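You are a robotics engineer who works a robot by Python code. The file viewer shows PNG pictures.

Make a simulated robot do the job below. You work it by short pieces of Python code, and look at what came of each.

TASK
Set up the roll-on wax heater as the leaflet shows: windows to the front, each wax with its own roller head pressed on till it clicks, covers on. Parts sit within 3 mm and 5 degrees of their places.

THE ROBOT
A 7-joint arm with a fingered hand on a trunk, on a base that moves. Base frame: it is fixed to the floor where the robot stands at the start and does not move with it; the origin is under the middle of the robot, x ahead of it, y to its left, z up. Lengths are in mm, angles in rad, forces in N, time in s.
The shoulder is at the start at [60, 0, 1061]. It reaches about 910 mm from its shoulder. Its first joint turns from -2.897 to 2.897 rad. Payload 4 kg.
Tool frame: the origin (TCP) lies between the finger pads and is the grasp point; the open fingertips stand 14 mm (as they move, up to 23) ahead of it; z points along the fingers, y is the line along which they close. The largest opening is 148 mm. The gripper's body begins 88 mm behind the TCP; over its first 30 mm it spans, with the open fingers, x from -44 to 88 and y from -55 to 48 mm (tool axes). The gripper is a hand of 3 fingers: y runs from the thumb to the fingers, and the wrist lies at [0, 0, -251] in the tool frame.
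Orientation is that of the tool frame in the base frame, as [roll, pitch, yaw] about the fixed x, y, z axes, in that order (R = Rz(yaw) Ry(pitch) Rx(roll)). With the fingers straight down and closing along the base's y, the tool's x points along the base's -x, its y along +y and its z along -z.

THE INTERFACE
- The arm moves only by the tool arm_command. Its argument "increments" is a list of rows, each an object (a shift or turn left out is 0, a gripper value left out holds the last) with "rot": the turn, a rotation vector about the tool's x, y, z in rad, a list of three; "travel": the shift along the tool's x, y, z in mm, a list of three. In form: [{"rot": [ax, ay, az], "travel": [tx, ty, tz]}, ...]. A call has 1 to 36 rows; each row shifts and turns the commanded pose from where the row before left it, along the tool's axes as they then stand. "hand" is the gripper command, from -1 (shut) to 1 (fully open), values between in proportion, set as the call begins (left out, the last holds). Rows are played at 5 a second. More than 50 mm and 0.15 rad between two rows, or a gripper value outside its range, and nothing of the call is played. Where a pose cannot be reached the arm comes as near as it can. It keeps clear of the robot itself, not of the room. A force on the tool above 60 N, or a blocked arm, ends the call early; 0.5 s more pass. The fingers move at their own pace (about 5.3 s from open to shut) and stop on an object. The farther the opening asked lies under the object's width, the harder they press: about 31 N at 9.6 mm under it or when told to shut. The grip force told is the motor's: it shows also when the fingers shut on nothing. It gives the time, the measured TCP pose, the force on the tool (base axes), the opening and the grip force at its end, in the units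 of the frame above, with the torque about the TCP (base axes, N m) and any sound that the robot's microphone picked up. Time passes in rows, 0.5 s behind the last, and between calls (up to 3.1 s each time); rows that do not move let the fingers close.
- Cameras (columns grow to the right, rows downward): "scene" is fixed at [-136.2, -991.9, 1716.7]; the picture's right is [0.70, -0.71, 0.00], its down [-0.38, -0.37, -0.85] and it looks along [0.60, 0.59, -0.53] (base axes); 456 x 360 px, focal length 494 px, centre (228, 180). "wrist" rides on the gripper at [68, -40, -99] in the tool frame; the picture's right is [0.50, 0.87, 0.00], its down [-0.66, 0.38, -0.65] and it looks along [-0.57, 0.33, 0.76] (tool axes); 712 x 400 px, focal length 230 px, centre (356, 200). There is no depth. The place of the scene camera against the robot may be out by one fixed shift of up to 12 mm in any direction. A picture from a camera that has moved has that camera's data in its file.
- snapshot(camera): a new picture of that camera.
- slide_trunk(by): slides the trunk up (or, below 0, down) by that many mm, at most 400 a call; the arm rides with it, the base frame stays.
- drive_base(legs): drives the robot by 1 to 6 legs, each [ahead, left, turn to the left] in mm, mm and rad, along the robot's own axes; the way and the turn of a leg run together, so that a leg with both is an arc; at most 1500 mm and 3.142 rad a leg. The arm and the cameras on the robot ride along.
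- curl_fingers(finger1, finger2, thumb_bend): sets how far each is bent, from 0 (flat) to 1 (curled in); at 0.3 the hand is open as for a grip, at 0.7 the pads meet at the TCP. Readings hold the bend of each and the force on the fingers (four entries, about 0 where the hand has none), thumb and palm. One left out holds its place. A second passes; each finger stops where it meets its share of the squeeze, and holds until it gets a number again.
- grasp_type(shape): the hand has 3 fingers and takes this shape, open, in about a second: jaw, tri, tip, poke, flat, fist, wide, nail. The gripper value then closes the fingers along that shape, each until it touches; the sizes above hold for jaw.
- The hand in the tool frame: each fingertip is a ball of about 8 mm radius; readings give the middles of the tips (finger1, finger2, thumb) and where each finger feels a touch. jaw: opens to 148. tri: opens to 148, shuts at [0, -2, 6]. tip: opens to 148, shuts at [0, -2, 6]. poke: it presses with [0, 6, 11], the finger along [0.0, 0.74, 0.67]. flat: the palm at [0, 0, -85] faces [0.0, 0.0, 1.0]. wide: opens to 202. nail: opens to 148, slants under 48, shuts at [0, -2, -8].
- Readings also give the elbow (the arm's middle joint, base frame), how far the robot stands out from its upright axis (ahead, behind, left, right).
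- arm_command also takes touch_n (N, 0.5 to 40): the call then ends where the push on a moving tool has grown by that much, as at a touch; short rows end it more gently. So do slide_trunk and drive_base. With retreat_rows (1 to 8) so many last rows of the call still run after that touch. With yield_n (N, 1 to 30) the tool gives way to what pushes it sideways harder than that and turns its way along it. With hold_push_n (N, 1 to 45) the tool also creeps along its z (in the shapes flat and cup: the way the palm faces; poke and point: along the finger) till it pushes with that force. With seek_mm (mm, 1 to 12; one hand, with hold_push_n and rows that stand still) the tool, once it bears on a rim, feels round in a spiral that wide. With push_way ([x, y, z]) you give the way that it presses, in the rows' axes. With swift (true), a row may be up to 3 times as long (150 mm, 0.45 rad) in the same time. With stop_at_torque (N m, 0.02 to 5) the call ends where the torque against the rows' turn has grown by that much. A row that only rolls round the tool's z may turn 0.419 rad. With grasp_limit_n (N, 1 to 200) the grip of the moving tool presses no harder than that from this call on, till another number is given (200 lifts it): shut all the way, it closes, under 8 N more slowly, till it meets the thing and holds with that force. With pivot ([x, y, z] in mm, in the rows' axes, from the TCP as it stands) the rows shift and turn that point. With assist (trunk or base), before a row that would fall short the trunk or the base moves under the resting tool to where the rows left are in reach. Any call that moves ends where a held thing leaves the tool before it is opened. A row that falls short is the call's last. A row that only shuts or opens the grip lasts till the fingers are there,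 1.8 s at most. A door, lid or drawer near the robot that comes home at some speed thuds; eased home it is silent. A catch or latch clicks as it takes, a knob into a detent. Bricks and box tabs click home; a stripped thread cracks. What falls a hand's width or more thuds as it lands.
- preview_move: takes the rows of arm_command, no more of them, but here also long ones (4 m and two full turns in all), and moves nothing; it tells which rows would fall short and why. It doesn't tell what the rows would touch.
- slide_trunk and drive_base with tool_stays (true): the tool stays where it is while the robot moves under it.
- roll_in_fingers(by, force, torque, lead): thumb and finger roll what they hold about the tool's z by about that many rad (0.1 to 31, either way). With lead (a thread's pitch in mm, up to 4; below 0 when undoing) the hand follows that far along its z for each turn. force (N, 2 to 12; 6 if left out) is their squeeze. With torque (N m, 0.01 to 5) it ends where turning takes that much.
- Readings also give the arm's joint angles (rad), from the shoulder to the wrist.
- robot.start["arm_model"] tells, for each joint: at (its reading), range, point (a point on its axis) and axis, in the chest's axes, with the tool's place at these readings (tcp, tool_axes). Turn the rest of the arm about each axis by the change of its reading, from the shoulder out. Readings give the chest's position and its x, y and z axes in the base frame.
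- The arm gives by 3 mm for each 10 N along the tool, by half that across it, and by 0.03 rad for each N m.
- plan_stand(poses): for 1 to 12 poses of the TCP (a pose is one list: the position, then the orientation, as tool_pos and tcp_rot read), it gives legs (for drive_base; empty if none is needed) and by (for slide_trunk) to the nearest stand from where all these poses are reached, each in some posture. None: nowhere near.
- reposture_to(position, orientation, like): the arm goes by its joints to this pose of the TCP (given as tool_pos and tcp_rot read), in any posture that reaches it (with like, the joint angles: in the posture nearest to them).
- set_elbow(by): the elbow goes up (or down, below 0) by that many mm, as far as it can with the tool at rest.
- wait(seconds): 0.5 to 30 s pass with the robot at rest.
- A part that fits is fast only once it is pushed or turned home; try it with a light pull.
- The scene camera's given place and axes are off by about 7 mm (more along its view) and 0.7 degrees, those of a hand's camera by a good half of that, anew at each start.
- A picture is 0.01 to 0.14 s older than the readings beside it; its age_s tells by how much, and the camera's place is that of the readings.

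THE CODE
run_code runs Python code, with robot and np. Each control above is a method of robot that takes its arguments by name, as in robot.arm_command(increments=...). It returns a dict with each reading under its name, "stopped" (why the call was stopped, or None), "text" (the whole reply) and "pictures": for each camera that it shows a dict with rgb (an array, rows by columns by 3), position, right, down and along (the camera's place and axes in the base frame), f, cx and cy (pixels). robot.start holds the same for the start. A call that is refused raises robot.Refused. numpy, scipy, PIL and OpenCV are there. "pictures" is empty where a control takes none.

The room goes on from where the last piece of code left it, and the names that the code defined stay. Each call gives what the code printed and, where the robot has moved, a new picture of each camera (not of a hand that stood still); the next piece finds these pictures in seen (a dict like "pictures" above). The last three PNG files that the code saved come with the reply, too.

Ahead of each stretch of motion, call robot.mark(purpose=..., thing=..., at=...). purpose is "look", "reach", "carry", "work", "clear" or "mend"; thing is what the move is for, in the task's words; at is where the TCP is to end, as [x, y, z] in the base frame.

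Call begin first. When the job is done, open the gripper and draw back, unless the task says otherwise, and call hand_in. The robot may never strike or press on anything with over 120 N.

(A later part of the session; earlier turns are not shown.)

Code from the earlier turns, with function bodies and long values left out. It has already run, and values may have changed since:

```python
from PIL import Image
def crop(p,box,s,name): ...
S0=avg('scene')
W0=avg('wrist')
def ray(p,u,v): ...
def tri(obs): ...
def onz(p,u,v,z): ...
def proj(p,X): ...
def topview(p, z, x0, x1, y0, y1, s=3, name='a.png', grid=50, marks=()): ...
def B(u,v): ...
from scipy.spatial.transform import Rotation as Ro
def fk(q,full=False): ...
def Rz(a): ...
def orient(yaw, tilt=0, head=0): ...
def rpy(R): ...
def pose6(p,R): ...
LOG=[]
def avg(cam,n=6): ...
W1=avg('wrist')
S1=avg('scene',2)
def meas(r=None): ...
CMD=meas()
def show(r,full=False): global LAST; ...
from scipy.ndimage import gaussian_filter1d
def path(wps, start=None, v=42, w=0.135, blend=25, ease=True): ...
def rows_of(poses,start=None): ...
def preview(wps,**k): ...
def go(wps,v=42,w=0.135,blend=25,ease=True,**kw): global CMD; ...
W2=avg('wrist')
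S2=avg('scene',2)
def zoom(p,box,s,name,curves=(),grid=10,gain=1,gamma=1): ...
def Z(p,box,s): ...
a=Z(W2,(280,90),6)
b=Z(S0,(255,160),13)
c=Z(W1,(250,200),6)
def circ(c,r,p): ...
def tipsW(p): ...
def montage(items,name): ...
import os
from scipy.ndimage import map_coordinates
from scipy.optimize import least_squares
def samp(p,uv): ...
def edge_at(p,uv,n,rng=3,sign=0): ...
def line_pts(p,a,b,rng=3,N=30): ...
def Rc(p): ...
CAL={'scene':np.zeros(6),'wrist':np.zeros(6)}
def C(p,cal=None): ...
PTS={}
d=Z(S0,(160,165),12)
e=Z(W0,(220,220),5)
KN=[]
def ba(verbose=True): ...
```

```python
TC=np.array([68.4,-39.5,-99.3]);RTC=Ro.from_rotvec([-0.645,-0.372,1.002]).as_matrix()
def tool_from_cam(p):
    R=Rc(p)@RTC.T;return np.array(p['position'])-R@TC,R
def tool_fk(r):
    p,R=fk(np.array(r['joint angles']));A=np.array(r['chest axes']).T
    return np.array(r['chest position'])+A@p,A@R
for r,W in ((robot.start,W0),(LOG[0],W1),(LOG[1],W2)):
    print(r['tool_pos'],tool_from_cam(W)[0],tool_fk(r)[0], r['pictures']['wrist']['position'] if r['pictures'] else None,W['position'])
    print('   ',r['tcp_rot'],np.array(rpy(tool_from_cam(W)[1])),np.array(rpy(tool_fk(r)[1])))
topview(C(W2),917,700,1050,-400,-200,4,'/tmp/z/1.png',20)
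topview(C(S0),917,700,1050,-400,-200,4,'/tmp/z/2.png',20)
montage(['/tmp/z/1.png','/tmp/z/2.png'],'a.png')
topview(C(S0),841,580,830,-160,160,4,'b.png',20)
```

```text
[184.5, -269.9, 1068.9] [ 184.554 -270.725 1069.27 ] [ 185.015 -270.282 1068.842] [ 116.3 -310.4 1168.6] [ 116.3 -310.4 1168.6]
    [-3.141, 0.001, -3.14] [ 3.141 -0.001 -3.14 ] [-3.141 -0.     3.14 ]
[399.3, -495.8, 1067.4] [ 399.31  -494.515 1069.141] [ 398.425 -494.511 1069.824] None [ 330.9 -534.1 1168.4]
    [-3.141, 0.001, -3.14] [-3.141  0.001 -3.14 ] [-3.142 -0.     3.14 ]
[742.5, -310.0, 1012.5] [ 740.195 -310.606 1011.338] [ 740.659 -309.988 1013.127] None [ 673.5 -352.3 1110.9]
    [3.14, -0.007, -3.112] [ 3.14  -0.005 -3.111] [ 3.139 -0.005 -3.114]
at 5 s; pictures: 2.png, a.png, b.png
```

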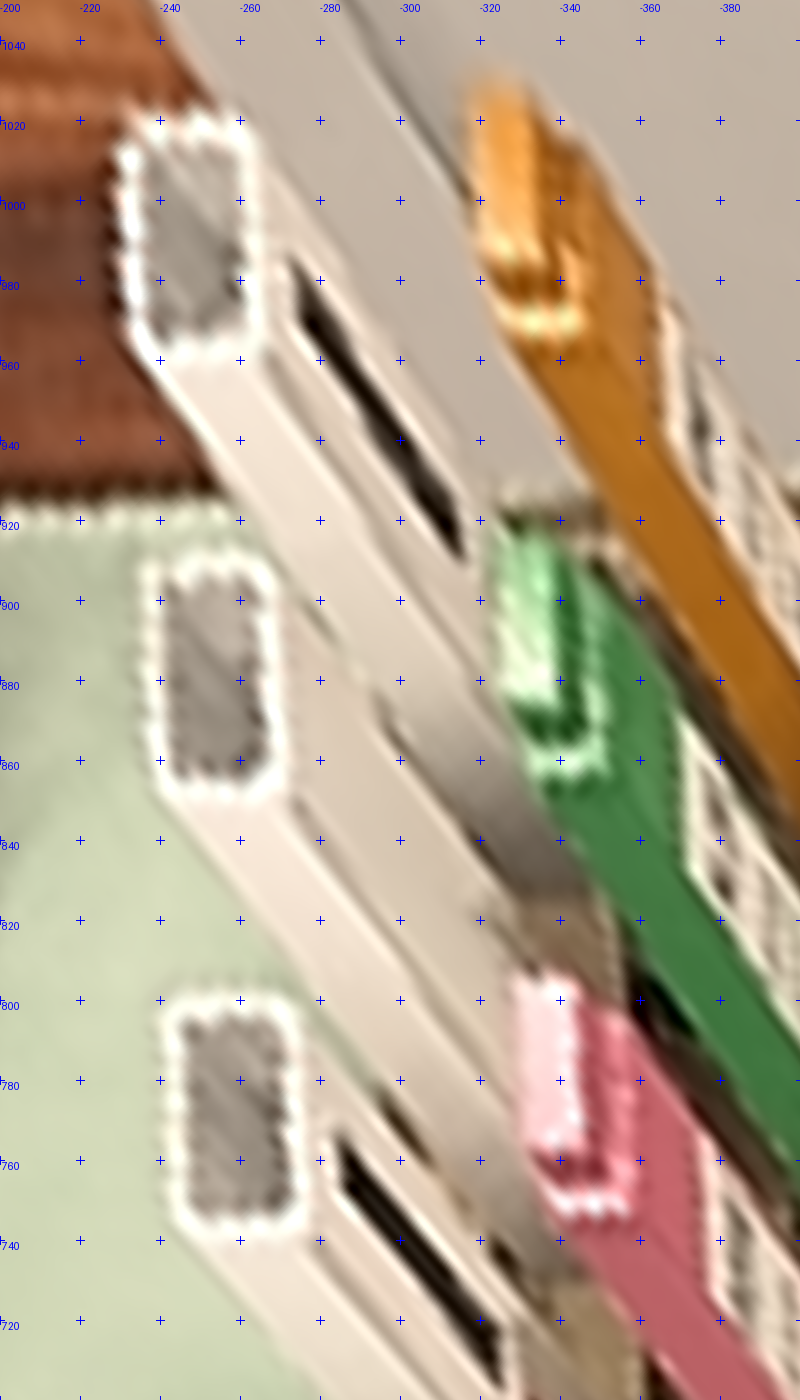

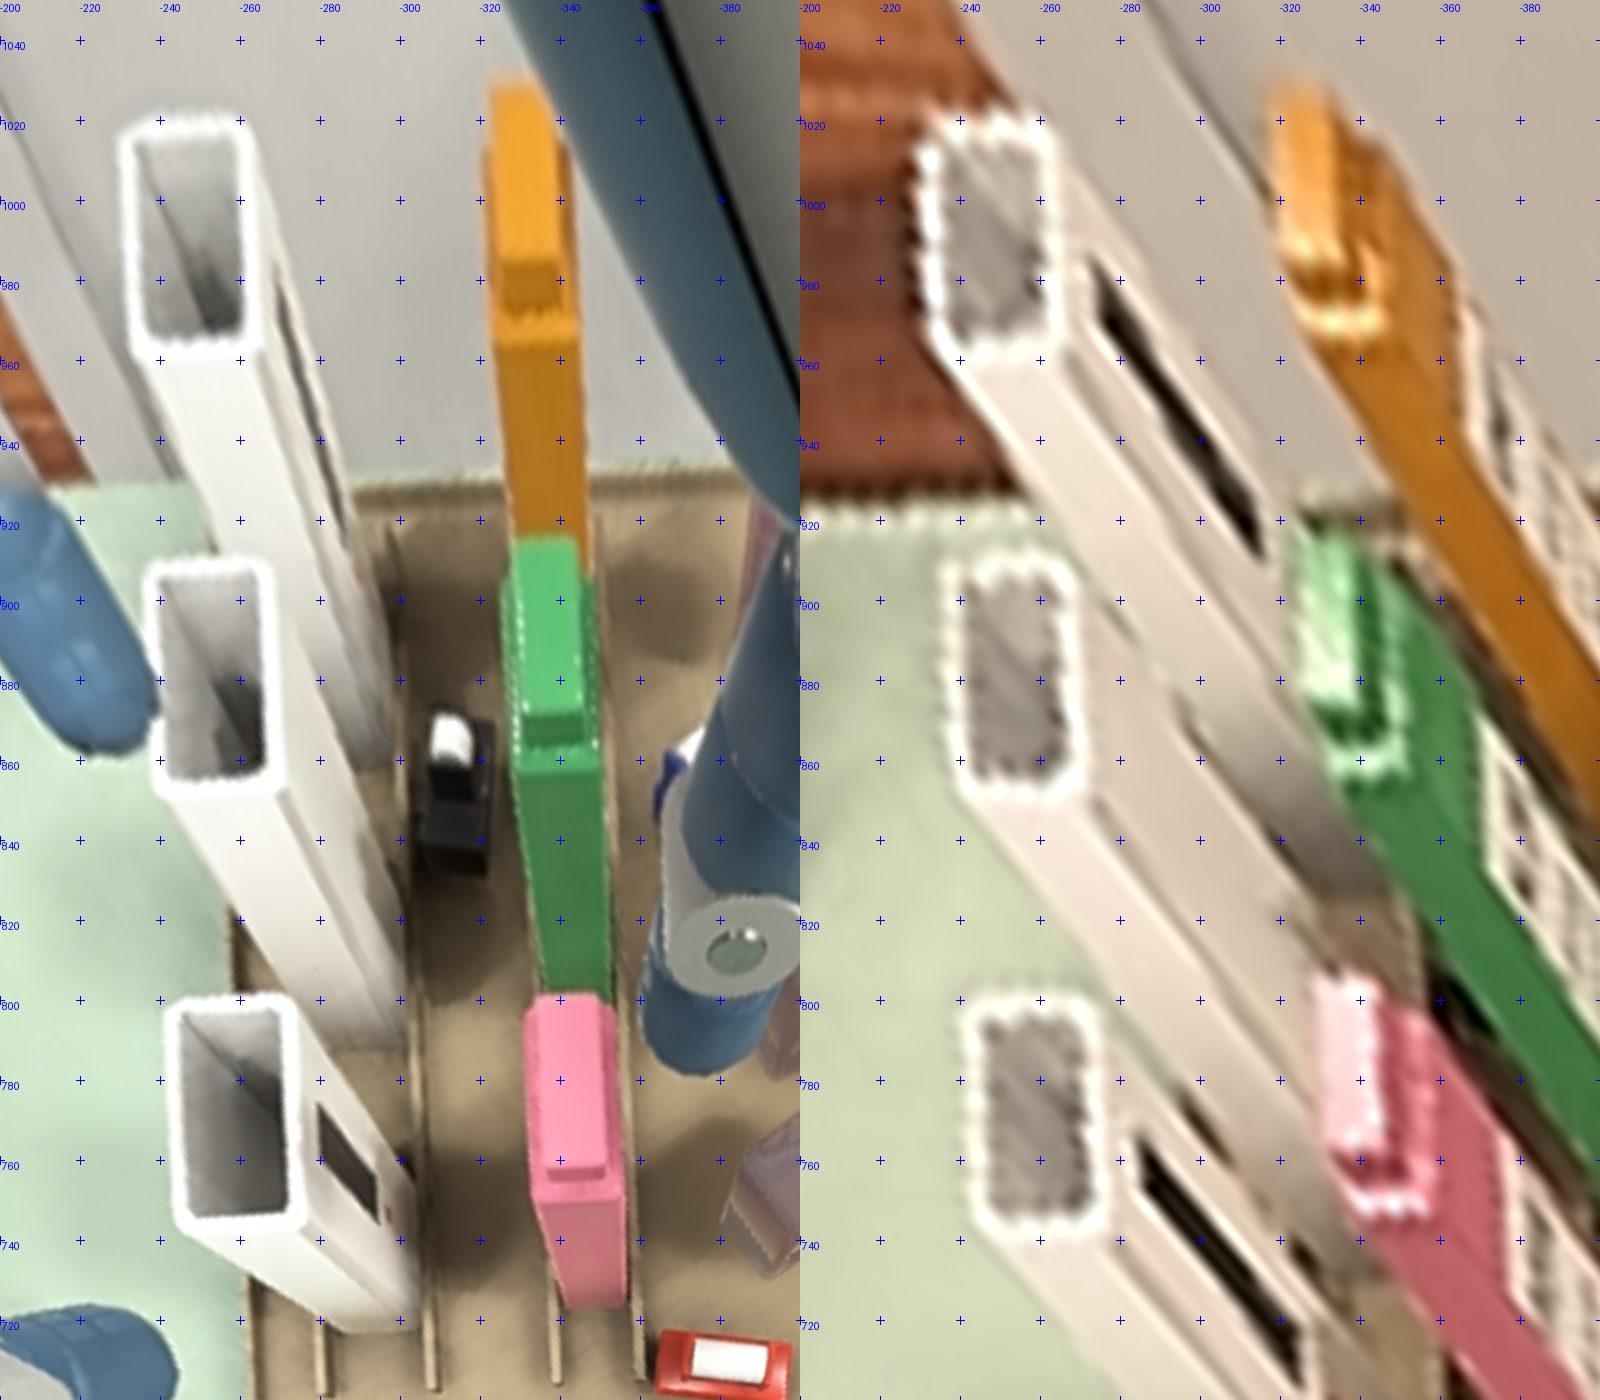

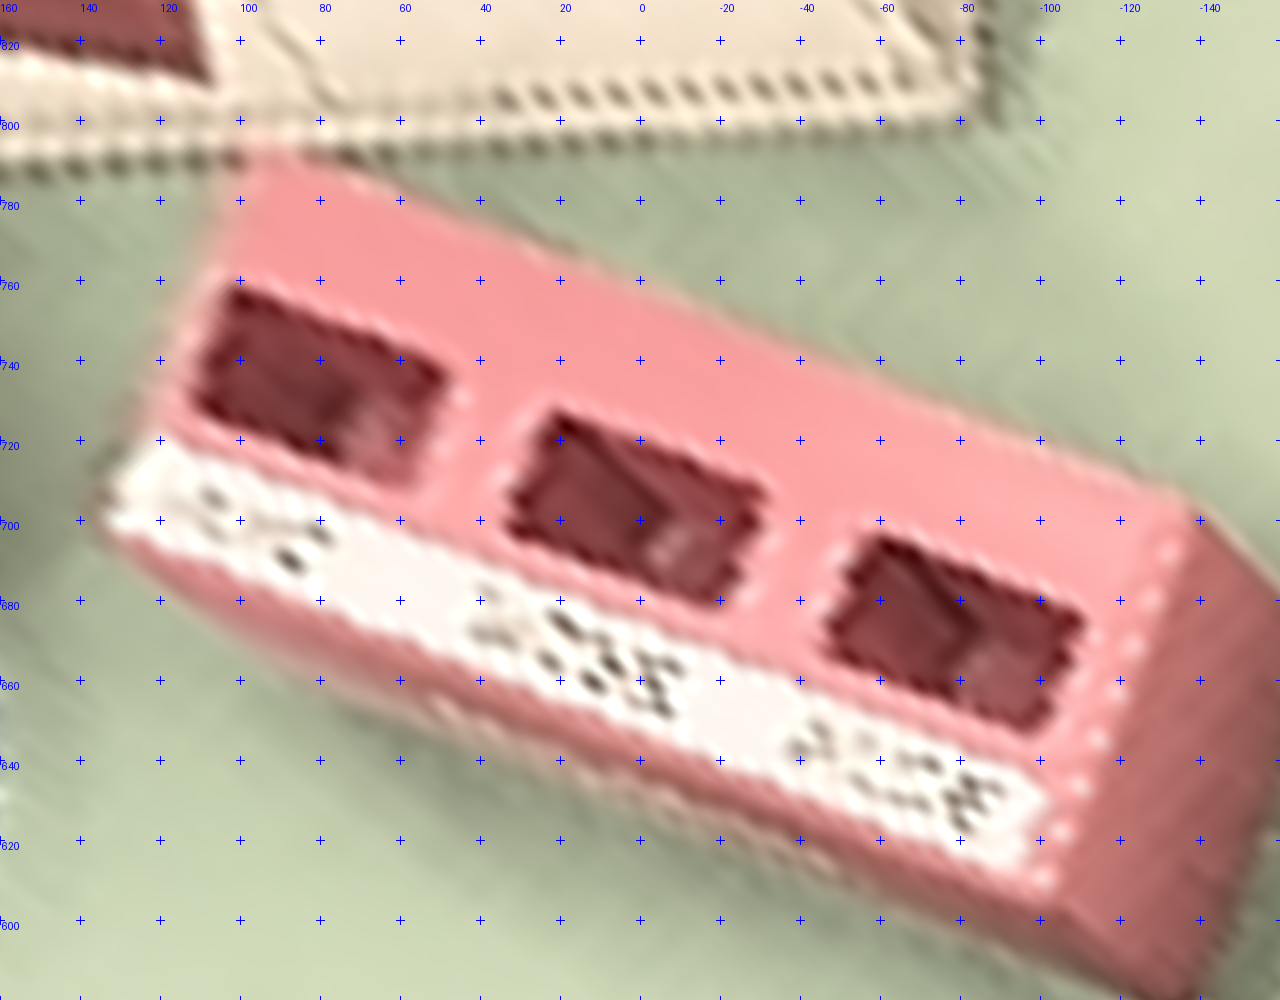

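```python
def meas(r=None):
    r=r or LAST
    if r is LAST:
        p=r['pictures'].get('wrist') or robot.snapshot(camera='wrist')['pictures']['wrist']
        return tool_from_cam(p)
    return np.array(r['tool_pos'],float),Ro.from_euler('xyz',r['tcp_rot']).as_matrix()
def hand_r(r): return (2*r-16)/74-1
VIEWS={}
def look(name,scene=True):
    W=avg('wrist');W['tool']=tool_from_cam(W);VIEWS['W'+name]=W
    S=avg('scene',2);S['tool']=W['tool'];VIEWS['S'+name]=S
    return W,S
for W,S,n in ((W0,S0,'0'),(W1,S1,'1'),(W2,S2,'2')):
    W['tool']=S['tool']=tool_from_cam(W);VIEWS['W'+n]=W;VIEWS['S'+n]=S
R=orient(2.8)
robot.mark(purpose='reach',thing='heater sleeve',at=[771.5,-245,900])
wp=[([771.5,-245,965],R),([771.5,-245,900],R)]
preview(wp)
go(wp,v=30,hand=hand_r(48))
W3,S3=look('3')
def rrect(a,b,r,z=0,n=4):
    pts=[]
    for k,(sx,sy) in enumerate([(1,1),(-1,1),(-1,-1),(1,-1)]):
        for t in np.linspace(0,np.pi/2,n)+k*np.pi/2: pts.append([sx*(a/2-r)+r*np.cos(t),sy*(b/2-r)+r*np.sin(t),z])
    return np.array(pts+pts[:1])
def put(c,p,yaw): return np.array(p)+c@Rz(yaw).T
zoom(C(W3),(200,80,520,340),4,'a.png',[put(rrect(58,32,3),[772,-259,917],2.6)]+[circ(c,8,C(W3)) for c in tipsW(W3)],grid=20)
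```

```text
6 rows
every row is in reach
fingertips at the last pose, as now bent (base frame): [[723.0, -219.0, 895.0], [819.0, -215.0, 895.0], [775.0, -301.0, 895.0]]
clock: 6.7 | tool_pos: [771.7, -244.3, 899.8] | tcp_rot: [-3.142, -0.001, -3.094] | contact_force: [0.1, 0.0, -0.2] | ft_torque: [-0.02, 0.01, 0.04] | opening: 80.0 | grip_force: 0.0 | bend: [0.49, 0.49, 0.48] | finger forces: [0.0, 0.0, 0.0, 0.1, 0.1, 0.0] | fingertips: [[40.9, 23.6, 5.8], [-41.4, 24.0, 5.6], [0.2, -47.7, 5.9]] | joint angles: [-0.405, 0.682, -0.632, 1.632, 0.466, 0.983, -2.002] | joints allow a turn about the tool's z of: [5.411, -2.094] | chest position: [214.0, -225.1, 1061.7]
  rows 7 err [-1.058  0.45   0.007] [-0.06  0.04 -0.04]
at 7 s; pictures: scene, wrist, a.png
```

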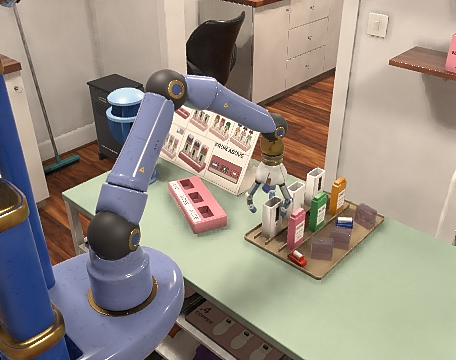

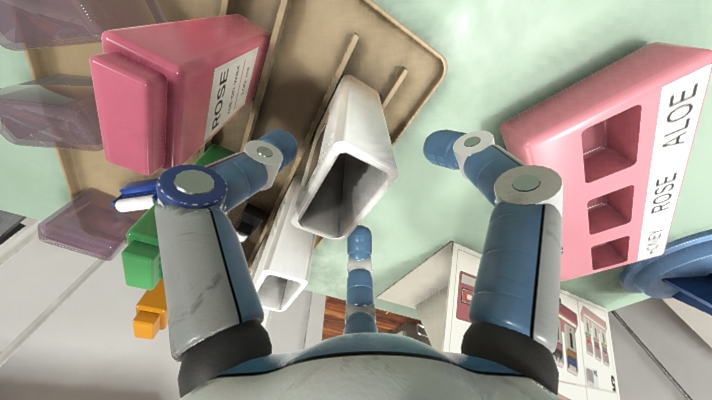

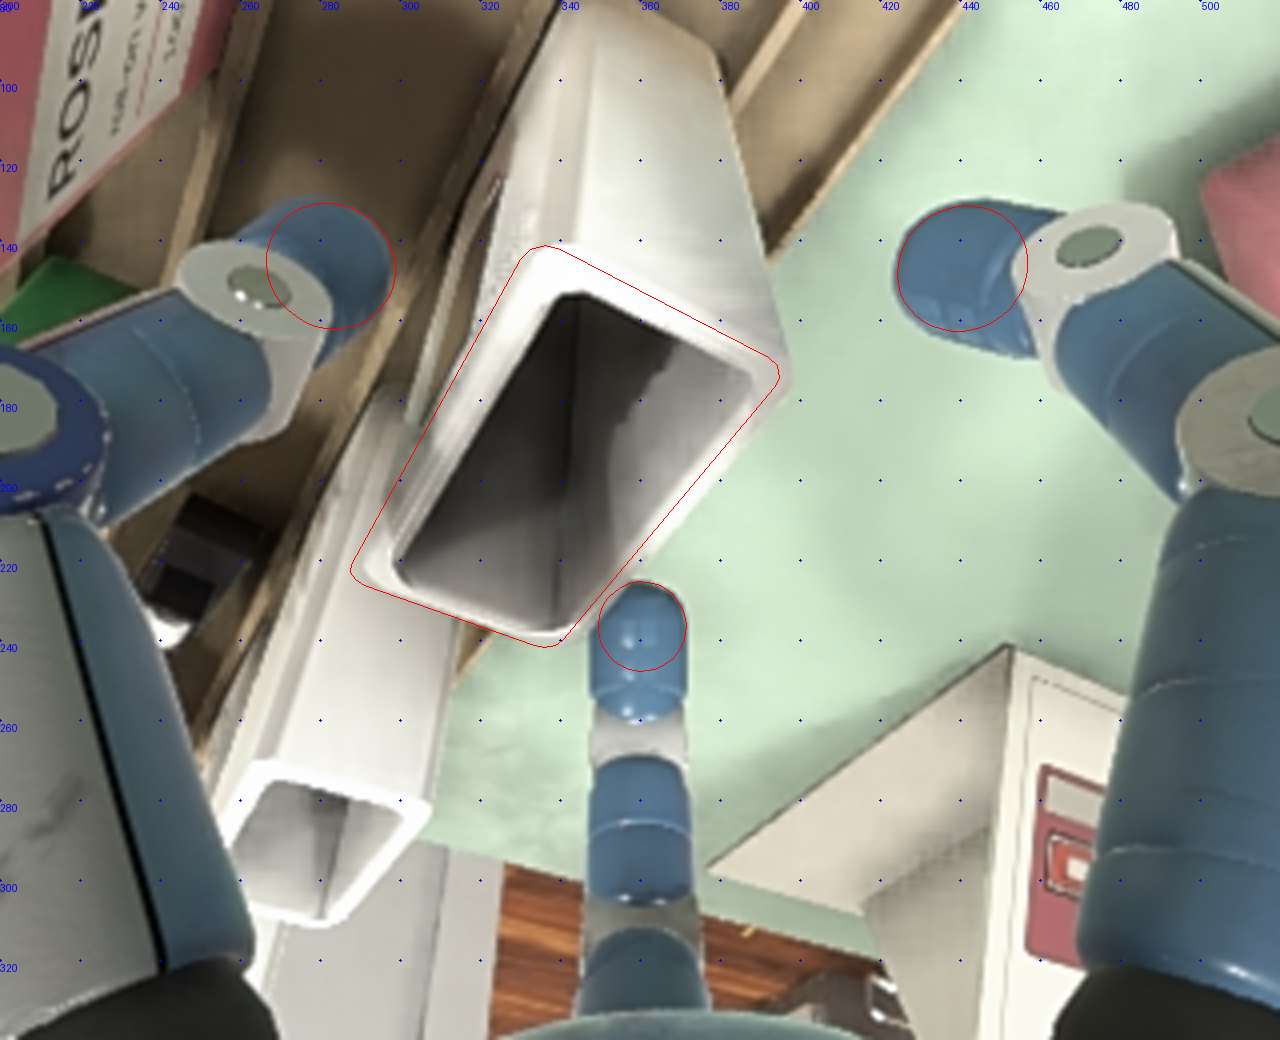

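```python
PAR={};PRI={}
def par(n,v,s):
    PAR[n]=np.array(v,float);PRI[n]=(np.array(v,float),np.array(s,float)*np.ones(len(v)))
par('scene',[0]*6,[10,10,10,.7,.7,.7]);par('wrist',[0]*6,[3.5,3.5,3.5,.4,.4,.4])
PAR['scene']=CAL['scene'].copy();PAR['wrist']=CAL['wrist'].copy()
par('base',[703,1,841,68.8],[20,20,20,5]);par('pock',[60,34,85],[5,5,5])
par('slv',[52,26,917,58,32],[5,5,10,5,5])
for i,(x,y) in enumerate([(772,-258.5),(881,-253),(991,-247)]): par('s%d'%i,[x,y,2.7],[20,20,5])
def cam(vn,P=None):
    P=P or PAR;p=VIEWS[vn];x=P[p['cam']]+(P['v'+vn] if 'v'+vn in P else 0)
    if '_R' not in p:p['_R']=Rc(p)
    R=p['_R'];q=dict(p);q['position']=np.array(p['position'])+R@x[:3];R=R@Ro.from_rotvec(np.radians(x[3:6])).as_matrix()
    q['right'],q['down'],q['along']=R.T;return q
def Rz(a):
    c,s=np.cos(np.radians(a)),np.sin(np.radians(a));return np.array([[c,-s,0],[s,c,0],[0,0,1]])
def sides(a,b,z=0,m=4):
    # segments: +x end, +y side, -x end, -y side
    return np.array([[[a/2,-b/2+m,z],[a/2,b/2-m,z]],[[a/2-m,b/2,z],[-a/2+m,b/2,z]],[[-a/2,b/2-m,z],[-a/2,-b/2+m,z]],[[-a/2+m,-b/2,z],[a/2-m,-b/2,z]]])
def pocket_c(k,P=None):
    P=P or PAR;return P['base'][:3]+Rz(P['base'][3])@[(k-1)*P['pock'][2],0,0]
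MOD={}
for k in range(3):
    MOD['pk%d'%k]=lambda P,k=k:put(sides(P['pock'][0],P['pock'][1]),pocket_c(k,P),P['base'][3])
    MOD['si%d'%k]=lambda P,k=k:put(sides(P['slv'][0],P['slv'][1]),[*P['s%d'%k][:2],P['slv'][2]],P['s%d'%k][2])
    MOD['so%d'%k]=lambda P,k=k:put(sides(P['slv'][3],P['slv'][4],m=5),[*P['s%d'%k][:2],P['slv'][2]],P['s%d'%k][2])
EDG={}
def detect(vn,m,idx=None,rng=2.5,sign=0,rngt=None,sig=0.3):
    # sign +1: brighter outward
    c=cam(vn);S=MOD[m](PAR);cen=proj(c,S.reshape(-1,3).mean(0))
    for i in (range(len(S)) if idx is None else idx):
        A,B=proj(c,S[i]);L=np.linalg.norm(B-A);d=(B-A)/L;n=np.array([-d[1],d[0]])
        if n@((A+B)/2-cen)<0:n=-n
        t0,t1=(rngt or {}).get(i,(0,1))
        N=int(np.clip(L*(t1-t0)/1.2,4,16));uv=A+np.linspace(t0,t1,N)[:,None]*(B-A)
        e,g=edge_at(c,uv,np.tile(n,(N,1)),rng,sign)
        ok=(g>4)&(e[:,0]>2)&(e[:,1]>2)&(e[:,0]<c['cx']*2-2)&(e[:,1]<c['cy']*2-2)
        if ok.sum()>=2: EDG[(vn,m,i)]=(e[ok],sig*np.sqrt(ok.sum()/2))
        else: EDG.pop((vn,m,i),None)
POBS=[]  # (view, fn(P)->X, uv, sigma)
def solve(free,keys=None,pobs=None,verbose=True):
    keys=list(EDG) if keys is None else keys;pobs=POBS if pobs is None else pobs
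    sl={};o=0
    for n in free: sl[n]=slice(o,o+len(PAR[n]));o+=len(PAR[n])
    def res(x,parts=False):
        P=dict(PAR);P.update({n:x[sl[n]] for n in free});cc={};mm={}
        r=[(P[n]-PRI[n][0])/PRI[n][1] for n in free];out={}
        for (vn,m,i) in keys:
            e,s=EDG[(vn,m,i)]
            if vn not in cc:cc[vn]=cam(vn,P)
            if m not in mm:mm[m]=MOD[m](P)
            A,B=proj(cc[vn],mm[m][i]);d=(B-A)/np.linalg.norm(B-A);q=(e-A)@[-d[1],d[0]];out[(vn,m,i)]=q
            r.append(np.sign(q)*np.sqrt(2*.25*(np.sqrt(1+q*q/.25)-1))/s)
        for j,(vn,f,uv,s) in enumerate(pobs):
            if vn not in cc:cc[vn]=cam(vn,P)
            q=proj(cc[vn],f(P))-uv;out[(vn,'pt',j)]=q/s*.5;q=q/s;r.append(np.sign(q)*np.sqrt(2*(np.sqrt(1+q*q)-1)))
        return out if parts else np.concatenate(r)
    s=least_squares(res,np.concatenate([PAR[n] for n in free]),x_scale='jac',diff_step=None,max_nfev=25)
    sd=np.sqrt(np.diag(np.linalg.inv(s.jac.T@s.jac)))
    for n in free:
        PAR[n]=s.x[sl[n]].copy()
        if verbose and (verbose>1 or n[:2] not in('vW','p_')): print(n,PAR[n].round(2),'+-',sd[sl[n]].round(2))
    if verbose: print('bad:',[(k,round(float(np.abs(v).mean()),2)) for k,v in res(s.x,True).items() if np.abs(v).mean()>.6])
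vname={id(v):k for k,v in VIEWS.items()}
for X,(p,u,v),s in KN:
    j=int(np.argmin(np.linalg.norm(tipsW(p)-X,axis=1)))
    POBS.append((vname[id(p)],lambda P,X=tipsW(p)[j]:X,np.array([u,v]),s))
for X,o in zip(tipsW(W3),[(200+959/4,80+266/4),(200+639/4,80+624/4),(200+328/4,80+264/4)]): POBS.append(('W3',lambda P,X=X:X,np.array(o),np.array([.7,1.5])))
def addpt(n,obs,s=0.6):
    if 'p_'+n not in PAR: par('p_'+n,tri([(cam(vn),u,v) for vn,u,v in obs])[0],100)
    for vn,u,v in obs: POBS.append((vn,lambda P,n=n:P['p_'+n],np.array([u,v]),s))
for n in ('leaf','leaf2','rail'): addpt(n,[(vname[id(p)],u,v) for p,u,v in PTS[n]])
addpt('leaf',[('W3',200+1010/4,80+644/4)]);addpt('leaf2',[('W3',200+706/4,80+867/4)])
for k in range(3):
    detect('S0','pk%d'%k,sign=1,rng=1.5);detect('S0','si%d'%k,sign=1,rng=1.2);detect('W2','si%d'%k,sign=1,rng=2)
detect('W1','pk0',sign=1);detect('W1','pk1',sign=1);detect('W1','pk2',sign=1);detect('W0','pk0',sign=1)
def free_all(): return [n for n in PAR if not n.startswith('h_')]
solve(free_all())
zoom(cam('W3'),(490,30,712,290),5,'a.png',[s for k in range(3) for s in MOD['pk%d'%k](PAR)],grid=20)
zoom(cam('W3'),(240,60,420,320),5,'b.png',[s for k in range(2) for s in MOD['si%d'%k](PAR)],grid=20)
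```

```text
scene [ -2.42  -1.91 -10.27   0.01  -0.53  -0.34] +- [2.91 2.88 2.36 0.13 0.13 0.12]
wrist [-2.59  0.39 -4.71 -0.24  0.06 -0.05] +- [0.32 0.49 0.47 0.1  0.09 0.07]
base [700.77  -0.04 842.35  68.8 ] +- [1.23 1.61 1.38 0.19]
pock [58.23 33.42 84.69] +- [0.65 0.39 0.6 ]
slv [ 50.17  24.88 917.52  58.    32.  ] +- [0.38 0.27 1.25 5.   5.  ]
s0 [ 770.67 -258.11    2.97] +- [0.75 0.68 0.66]
s1 [ 879.64 -252.73    2.58] +- [1.29 0.72 0.82]
s2 [ 988.97 -247.16    2.79] +- [1.81 0.78 1.  ]
bad: [(('S0', 'pt', 20), 0.69)]
at 7 s; pictures: a.png, b.png
```

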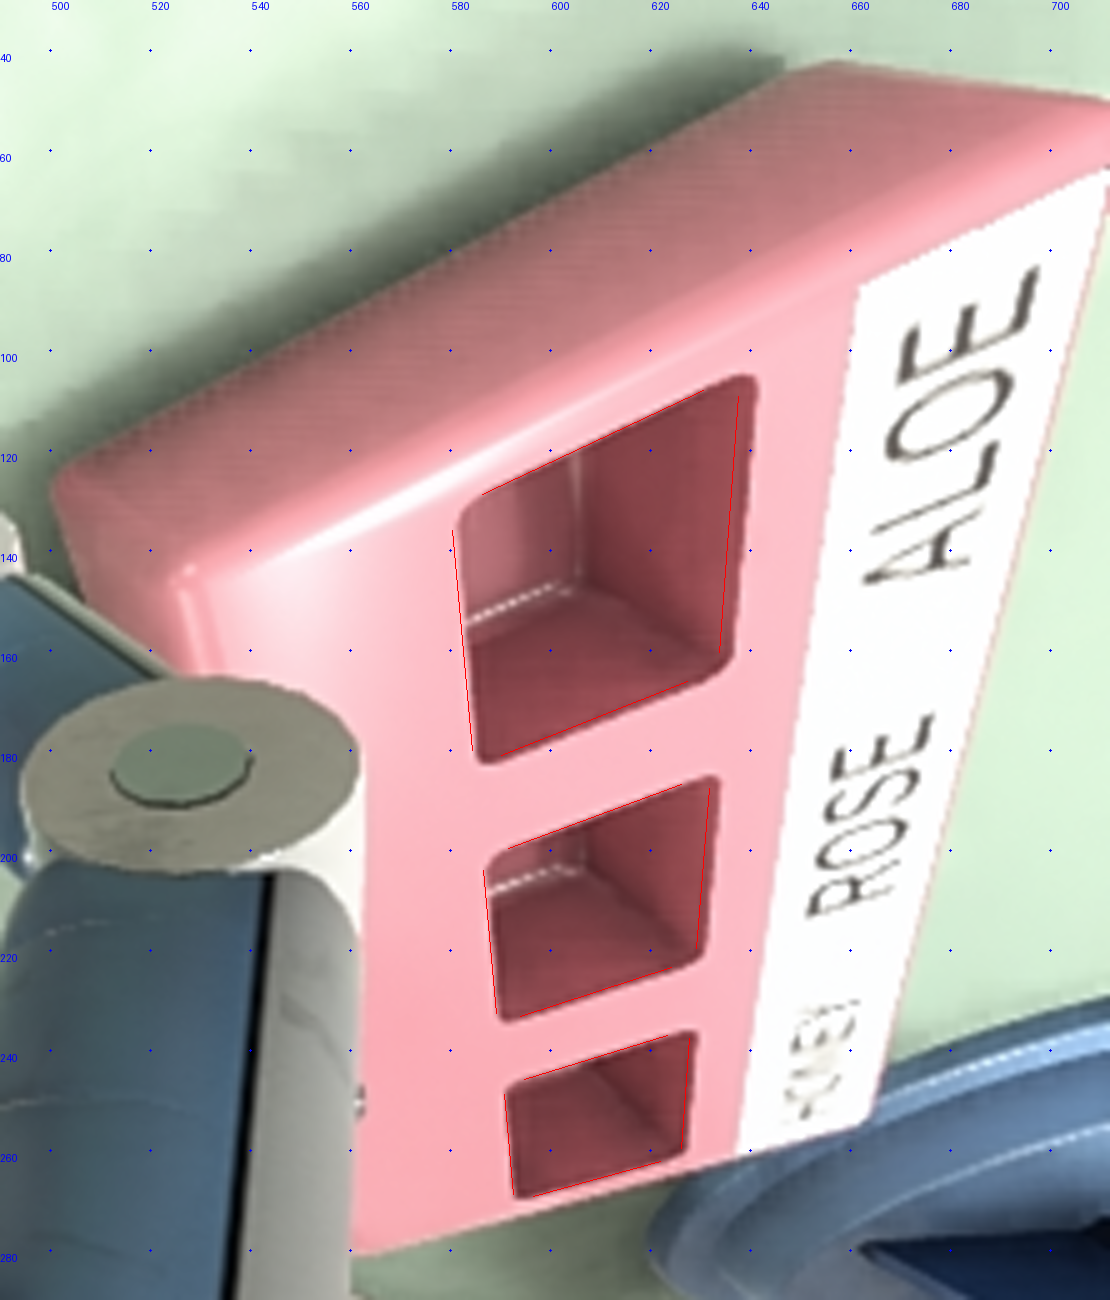

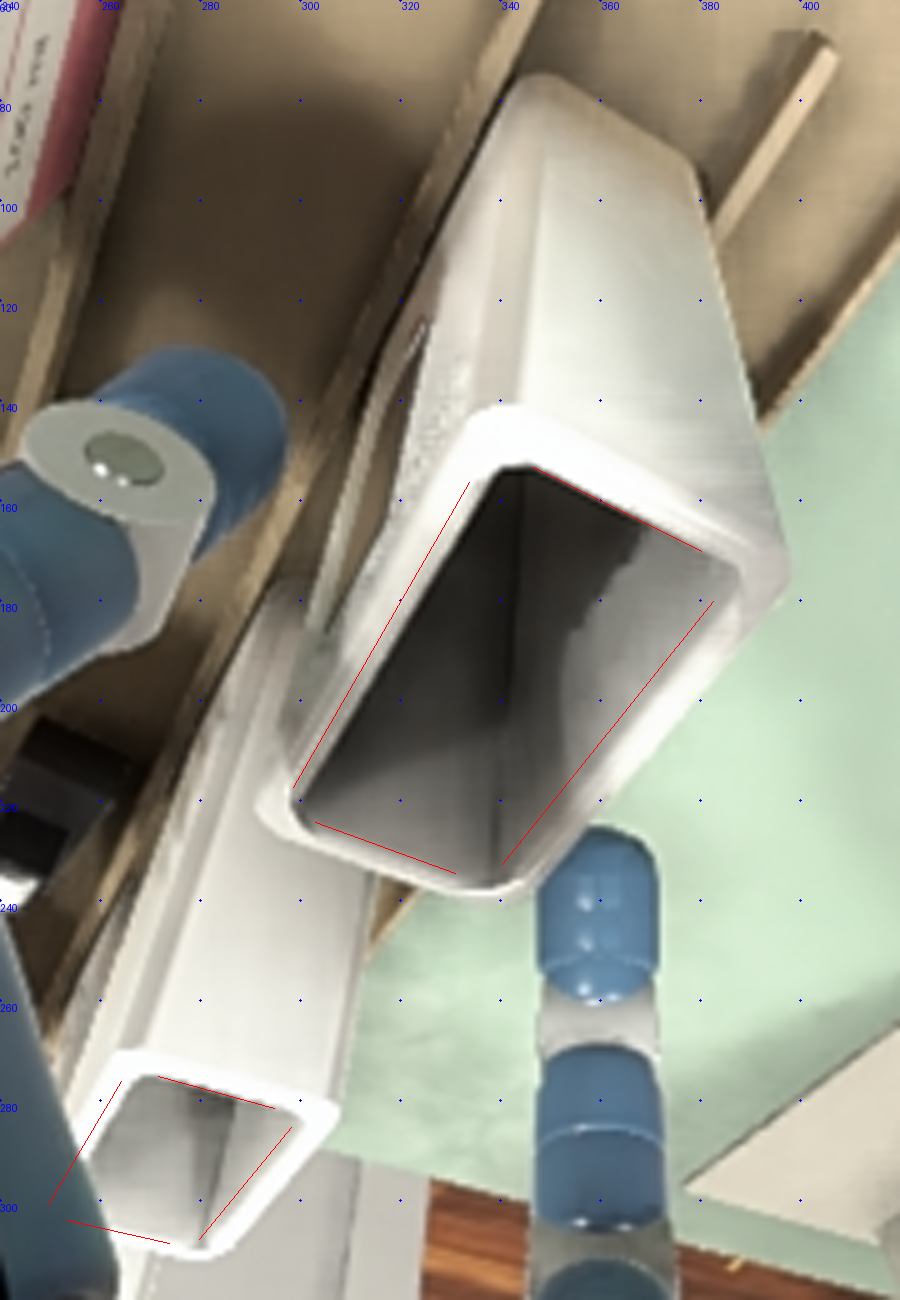

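```python
def addview(vn): par('v'+vn,[0]*6,[.5,.5,.5,.06,.06,.06])
for vn in ('W0','W1','W2','W3'): addview(vn)
for k in range(3): detect('W3','pk%d'%k,sign=1,rng=4.5)
detect('W3','si0',sign=1,rng=5);detect('W3','si1',[0,1,2,3],sign=1,rng=3,rngt={0:(.4,1),3:(0,.5)})
addpt('rail',[('W3',240+828/5,60+52/5)])
solve(free_all(),verbose=2)
def vsil(a,b,r,z0,z1,c):
    # the two upright outline edges of a rounded box, seen from c (box frame)
    q=rrect(a,b,r,n=12)[:,:2];d0=-c[:2]/np.linalg.norm(c[:2]);d=q-c[:2]
    ang=np.arctan2(d0[0]*d[:,1]-d0[1]*d[:,0],d@d0)
    return np.array([[[*q[k],z0],[*q[k],z1]] for k in (ang.argmin(),ang.argmax())])
c3=cam('W3');s=PAR['s0'];pp=np.array([*s[:2],PAR['slv'][2]])
cv=[put(rrect(58,32,4,z),pp,s[2]) for z in (0,-112)]+list(put(vsil(58,32,4,0,-112,Rz(s[2]).T@(c3['position']-pp)),pp,s[2]))
zoom(c3,(240,60,420,320),5,'b.png',cv+[s for k in range(2) for s in MOD['si%d'%k](PAR)],grid=20)
t,R=W3['tool'];print('sleeve top in tool',R.T@(pp-t))
cv=[put(rrect(58,32,4,z),[*PAR['s%d'%k][:2],pp[2]],PAR['s%d'%k][2]) for z in (0,-112) for k in range(3)]
zoom(cam('W2'),(280,90,430,295),6,'a.png',cv)
zoom(cam('S0'),(255,160,335,245),13,'c.png',cv)
```

```text
scene [-4.27  1.58 -8.11  0.17 -0.45 -0.34] +- [2.51 2.19 2.38 0.09 0.11 0.11]
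wrist [-2.3  -0.31 -4.72 -0.46  0.02  0.02] +- [0.44 0.56 0.54 0.08 0.09 0.1 ]
base [701.13  -0.6  843.89  68.68] +- [0.62 0.95 0.81 0.11]
pock [59.6  34.3  84.74] +- [0.33 0.17 0.36]
slv [ 50.99  25.02 917.61  58.    32.  ] +- [0.3  0.18 0.75 5.   5.  ]
s0 [ 771.01 -256.91    3.04] +- [0.57 0.4  0.33]
s1 [ 880.25 -251.54    2.51] +- [1.01 0.47 0.55]
s2 [ 990.64 -245.88    2.82] +- [1.39 0.65 1.01]
p_leaf [842.43 -44.08 803.04] +- [1.65 2.38 2.14]
p_leaf2 [1035.16  -32.34  800.42] +- [4.47 3.53 3.14]
p_rail [ 717.11 -237.34  807.04] +- [0.59 0.89 2.33]
vW0 [-0.05 -0.21  0.04  0.04 -0.    0.01] +- [0.47 0.47 0.5  0.05 0.05 0.06]
vW1 [ 0.09 -0.23 -0.13  0.05 -0.02 -0.02] +- [0.37 0.43 0.43 0.05 0.05 0.06]
vW2 [ 0.44  0.29 -0.05 -0.02  0.03 -0.  ] +- [0.36 0.37 0.43 0.05 0.05 0.06]
vW3 [-0.53  0.14  0.04 -0.08 -0.01  0.02] +- [0.35 0.38 0.4  0.05 0.05 0.05]
bad: [(('W3', 'si0', 0), 0.79), (('S0', 'pt', 1), 0.62), (('S0', 'pt', 20), 0.65)]
sleeve top in tool [  0.046 -12.391 -17.593]
at 7 s; pictures: b.png, a.png, c.png
```

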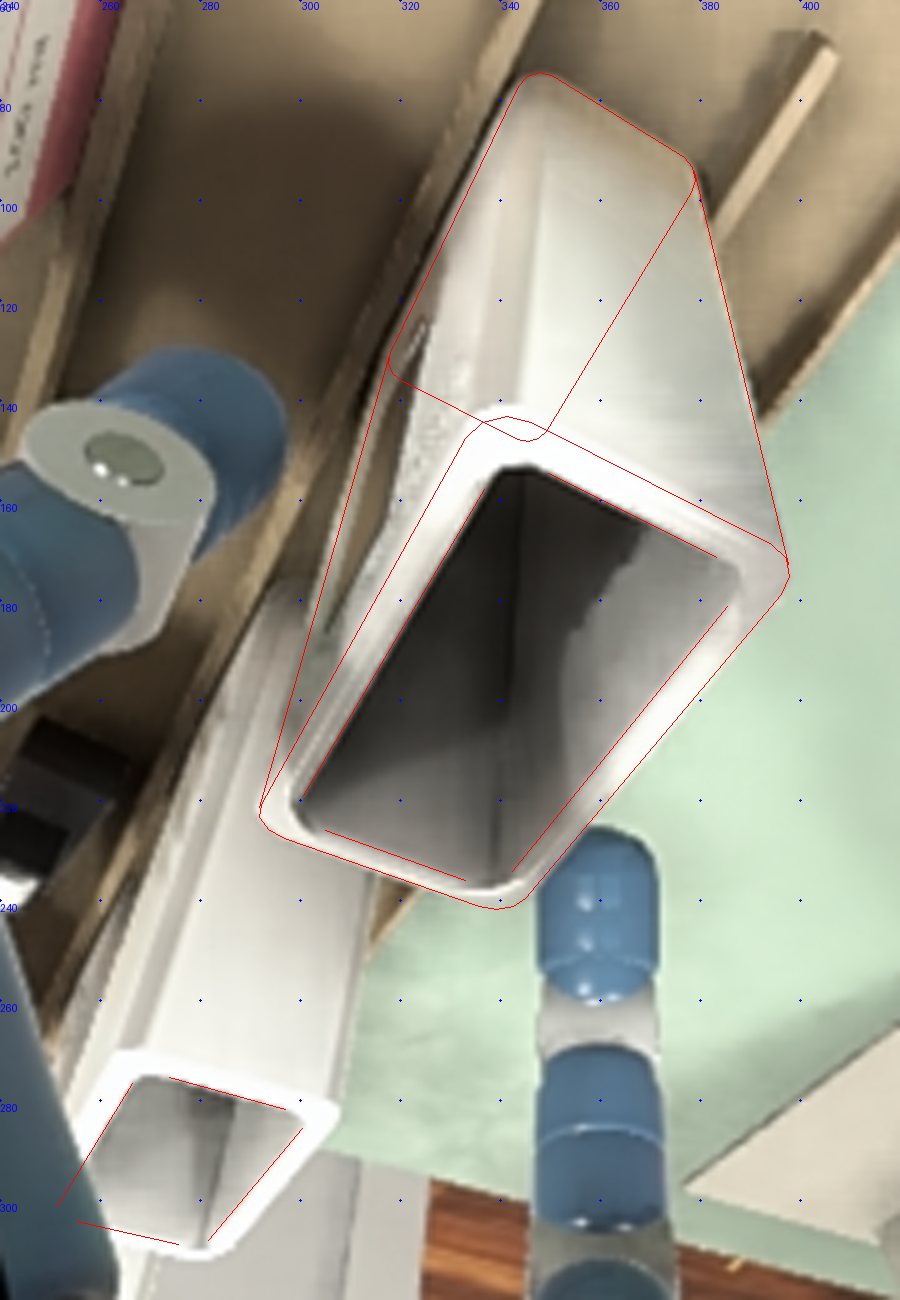

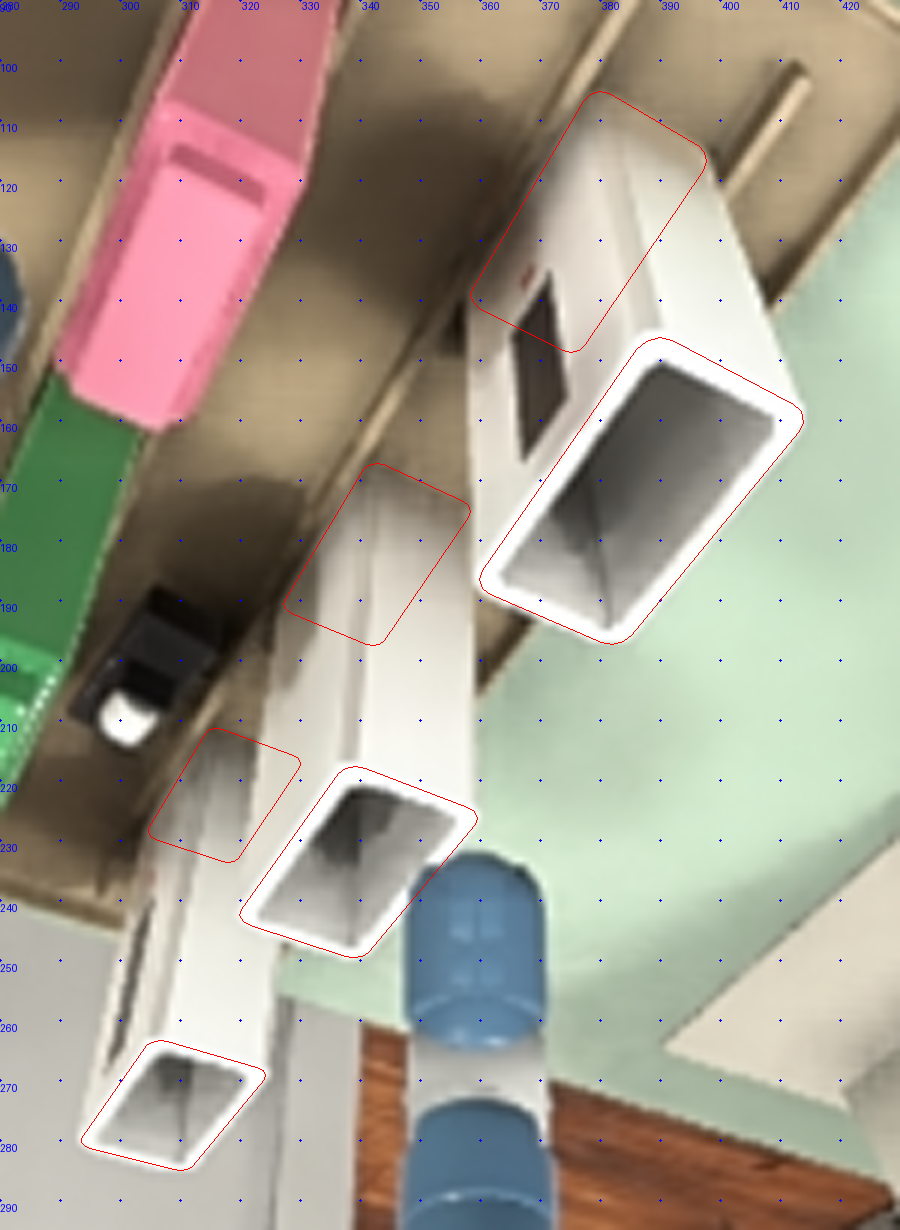

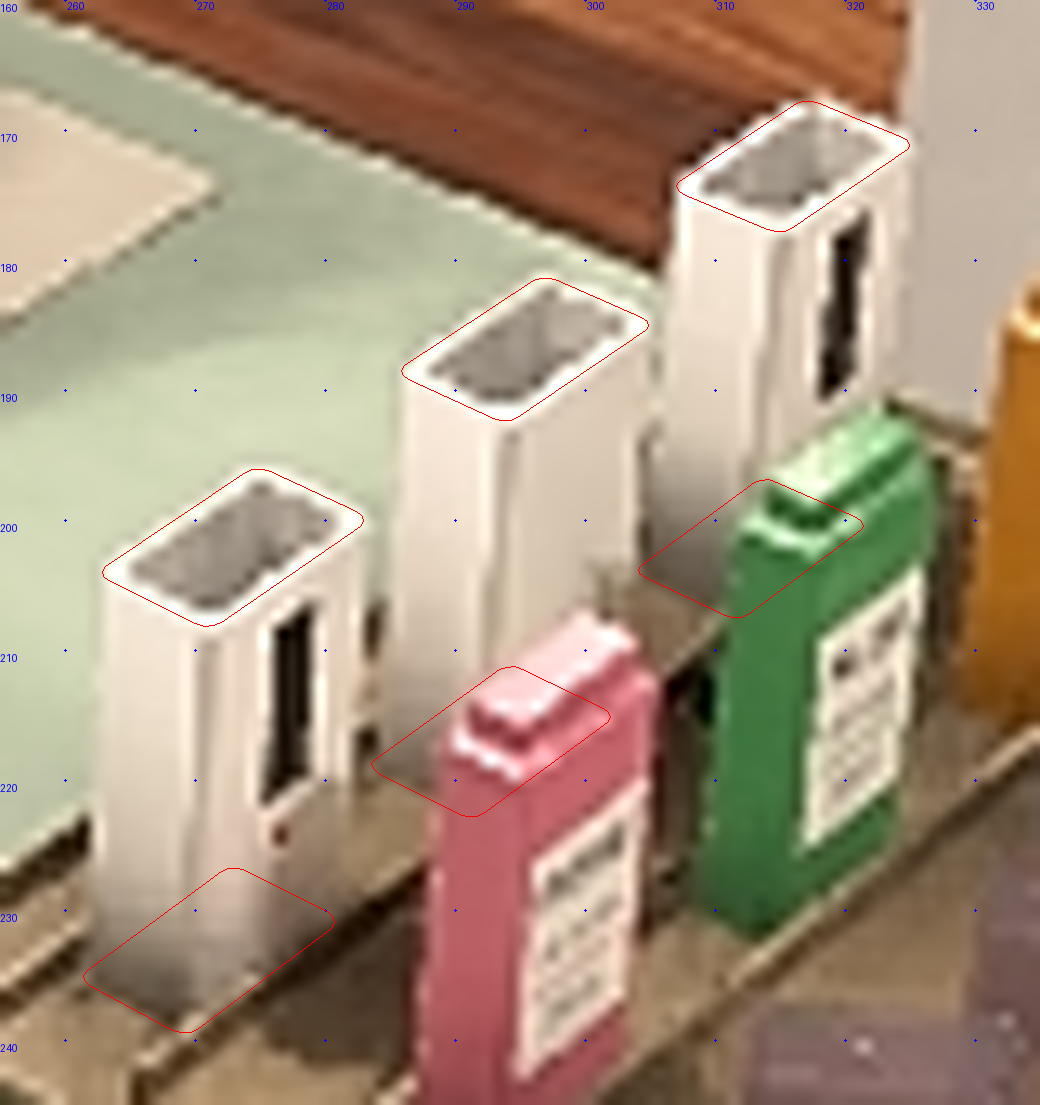

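```python
def bend(r): return float(np.clip(0.3+(82-r)/185,0,1))
def curl(rf,rt,rf2=None):
    k={}
    if rf is not None: k.update(finger1=bend(rf),finger2=bend(rf if rf2 is None else rf2))
    if rt is not None: k.update(thumb_bend=bend(rt))
    r=robot.curl_fingers(**k);show(r);return r
curl(26.5,38.5)
```

```text
clock: 7.5 | tool_pos: [771.8, -244.3, 900.0] | tcp_rot: [-3.142, -0.001, -3.094] | contact_force: [0.5, -0.4, 0.2] | mean force: [0.11, 0.01, -0.09] | ft_torque: [-0.01, 0.03, 0.01] | opening: 42.7 | grip_force: 0.2 | bend: [0.6, 0.6, 0.53] | finger forces: [0.0, 0.0, 0.0, 0.0, 0.0, 0.1] | fingertips: [[22.8, 13.5, 6.3], [-23.3, 12.7, 5.5], [-0.1, -39.1, 6.3]] | joint angles: [-0.405, 0.682, -0.634, 1.632, 0.466, 0.983, -2.002] | chest position: [214.0, -225.1, 1061.7]
at 8 s; pictures: scene, wrist
```

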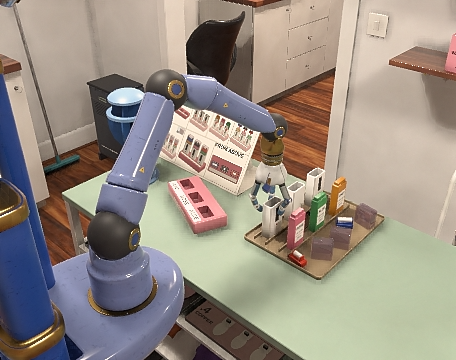

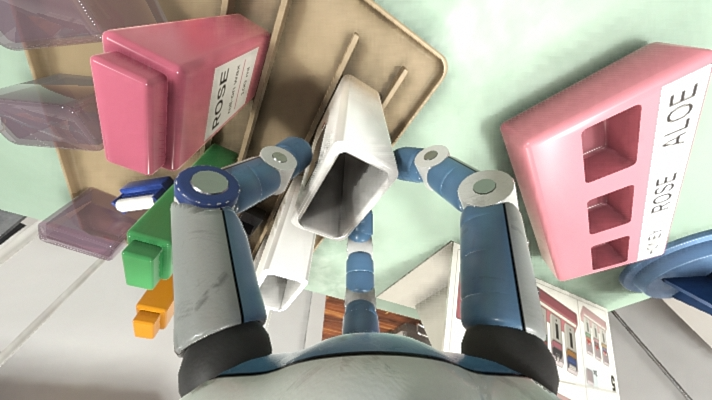

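```python
curl(19,30)
```

```text
clock: 8.8 | tool_pos: [771.7, -244.3, 900.0] | tcp_rot: [-3.14, -0.001, -3.094] | contact_force: [0.7, 0.4, 0.7] | mean force: [0.02, -0.83, 0.91] | ft_torque: [0.01, -0.01, -0.02] | opening: 32.4 | grip_force: 19.5 | bend: [0.63, 0.63, 0.58] | finger forces: [9.2, 9.6, 0.0, 0.1, 19.2, 0.0] | fingertips: [[16.1, 12.0, 6.9], [-15.2, 11.2, 6.2], [0.0, -32.4, 6.9]] | touch: [[17.1, 5.9, 6.3], [-16.2, 5.9, 5.1], [0.3, -27.6, 6.8]] | joint angles: [-0.407, 0.682, -0.634, 1.632, 0.464, 0.983, -2.0] | chest position: [214.0, -225.2, 1061.7]
at 9 s; pictures: scene, wrist
```

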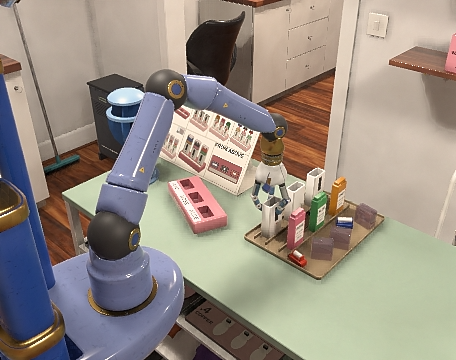

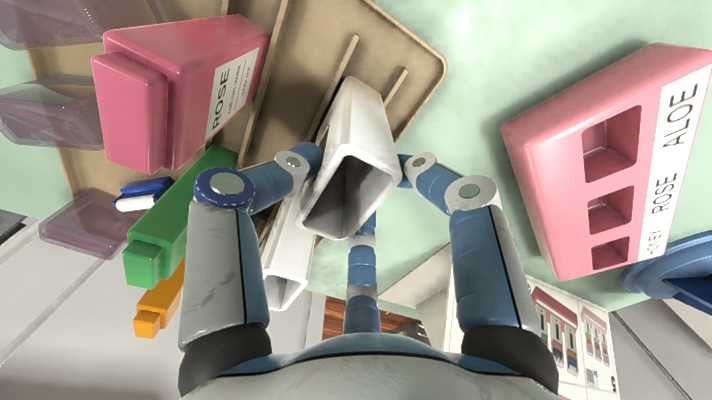

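```python
YB=PAR['base'][3]-180
R=orient(YB);pc=pocket_c(2);t=pc-R@[0,-11,0];t[2]=948
p0=CMD[0]
wp=[([p0[0],p0[1],968],CMD[1]),([t[0],t[1],968],R),(t,R)]
preview(wp)
robot.mark(purpose='carry',thing='heater sleeve',at=[t[0],t[1],908])
go(wp,blend=30)
W4,S4=look('4')
c4=cam('W4');tt,RR=W4['tool']
def inh(c,o=(0,-11,-17.6)): return tt+(c@np.diag([-1,1,-1.])+o)@RR.T
zoom(c4,(240,30,460,290),5,'a.png',[inh(rrect(58,32,4,z)) for z in (0,-110)]+[s for k in range(3) for s in MOD['pk%d'%k](PAR)],grid=20)
crop(W4,(0,0,712,400),2,'b.png')
```

```text
19 rows
every row is in reach
fingertips at the last pose, as now bent (base frame): [[761.0, 86.0, 942.0], [748.0, 55.0, 943.0], [713.0, 86.0, 942.0]]
clock: 13.1 | tool_pos: [743.2, 74.7, 949.0] | tcp_rot: [-3.14, 0.001, 1.2] | contact_force: [0.0, -0.4, -1.5] | ft_torque: [0.0, -0.04, 0.0] | opening: 32.4 | grip_force: 19.3 | bend: [0.63, 0.63, 0.58] | finger forces: [9.3, 9.6, 0.1, 0.0, 18.9, 0.1] | fingertips: [[16.1, 12.0, 6.9], [-15.2, 11.2, 6.2], [0.0, -32.4, 6.9]] | touch: [[17.1, 6.3, 6.3], [-16.2, 6.1, 6.0], [0.0, -28.6, 6.7]] | joint angles: [-1.112, 0.93, -1.025, 1.279, 0.78, 1.344, 0.485] | joints allow a turn about the tool's z of: [2.618, -4.363] | chest position: [214.1, -225.0, 1062.3]
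  rows 19 err [1.336 0.82  0.821] [-0.05  0.21  0.12]
at 13 s; pictures: scene, wrist, a.png, b.png
```

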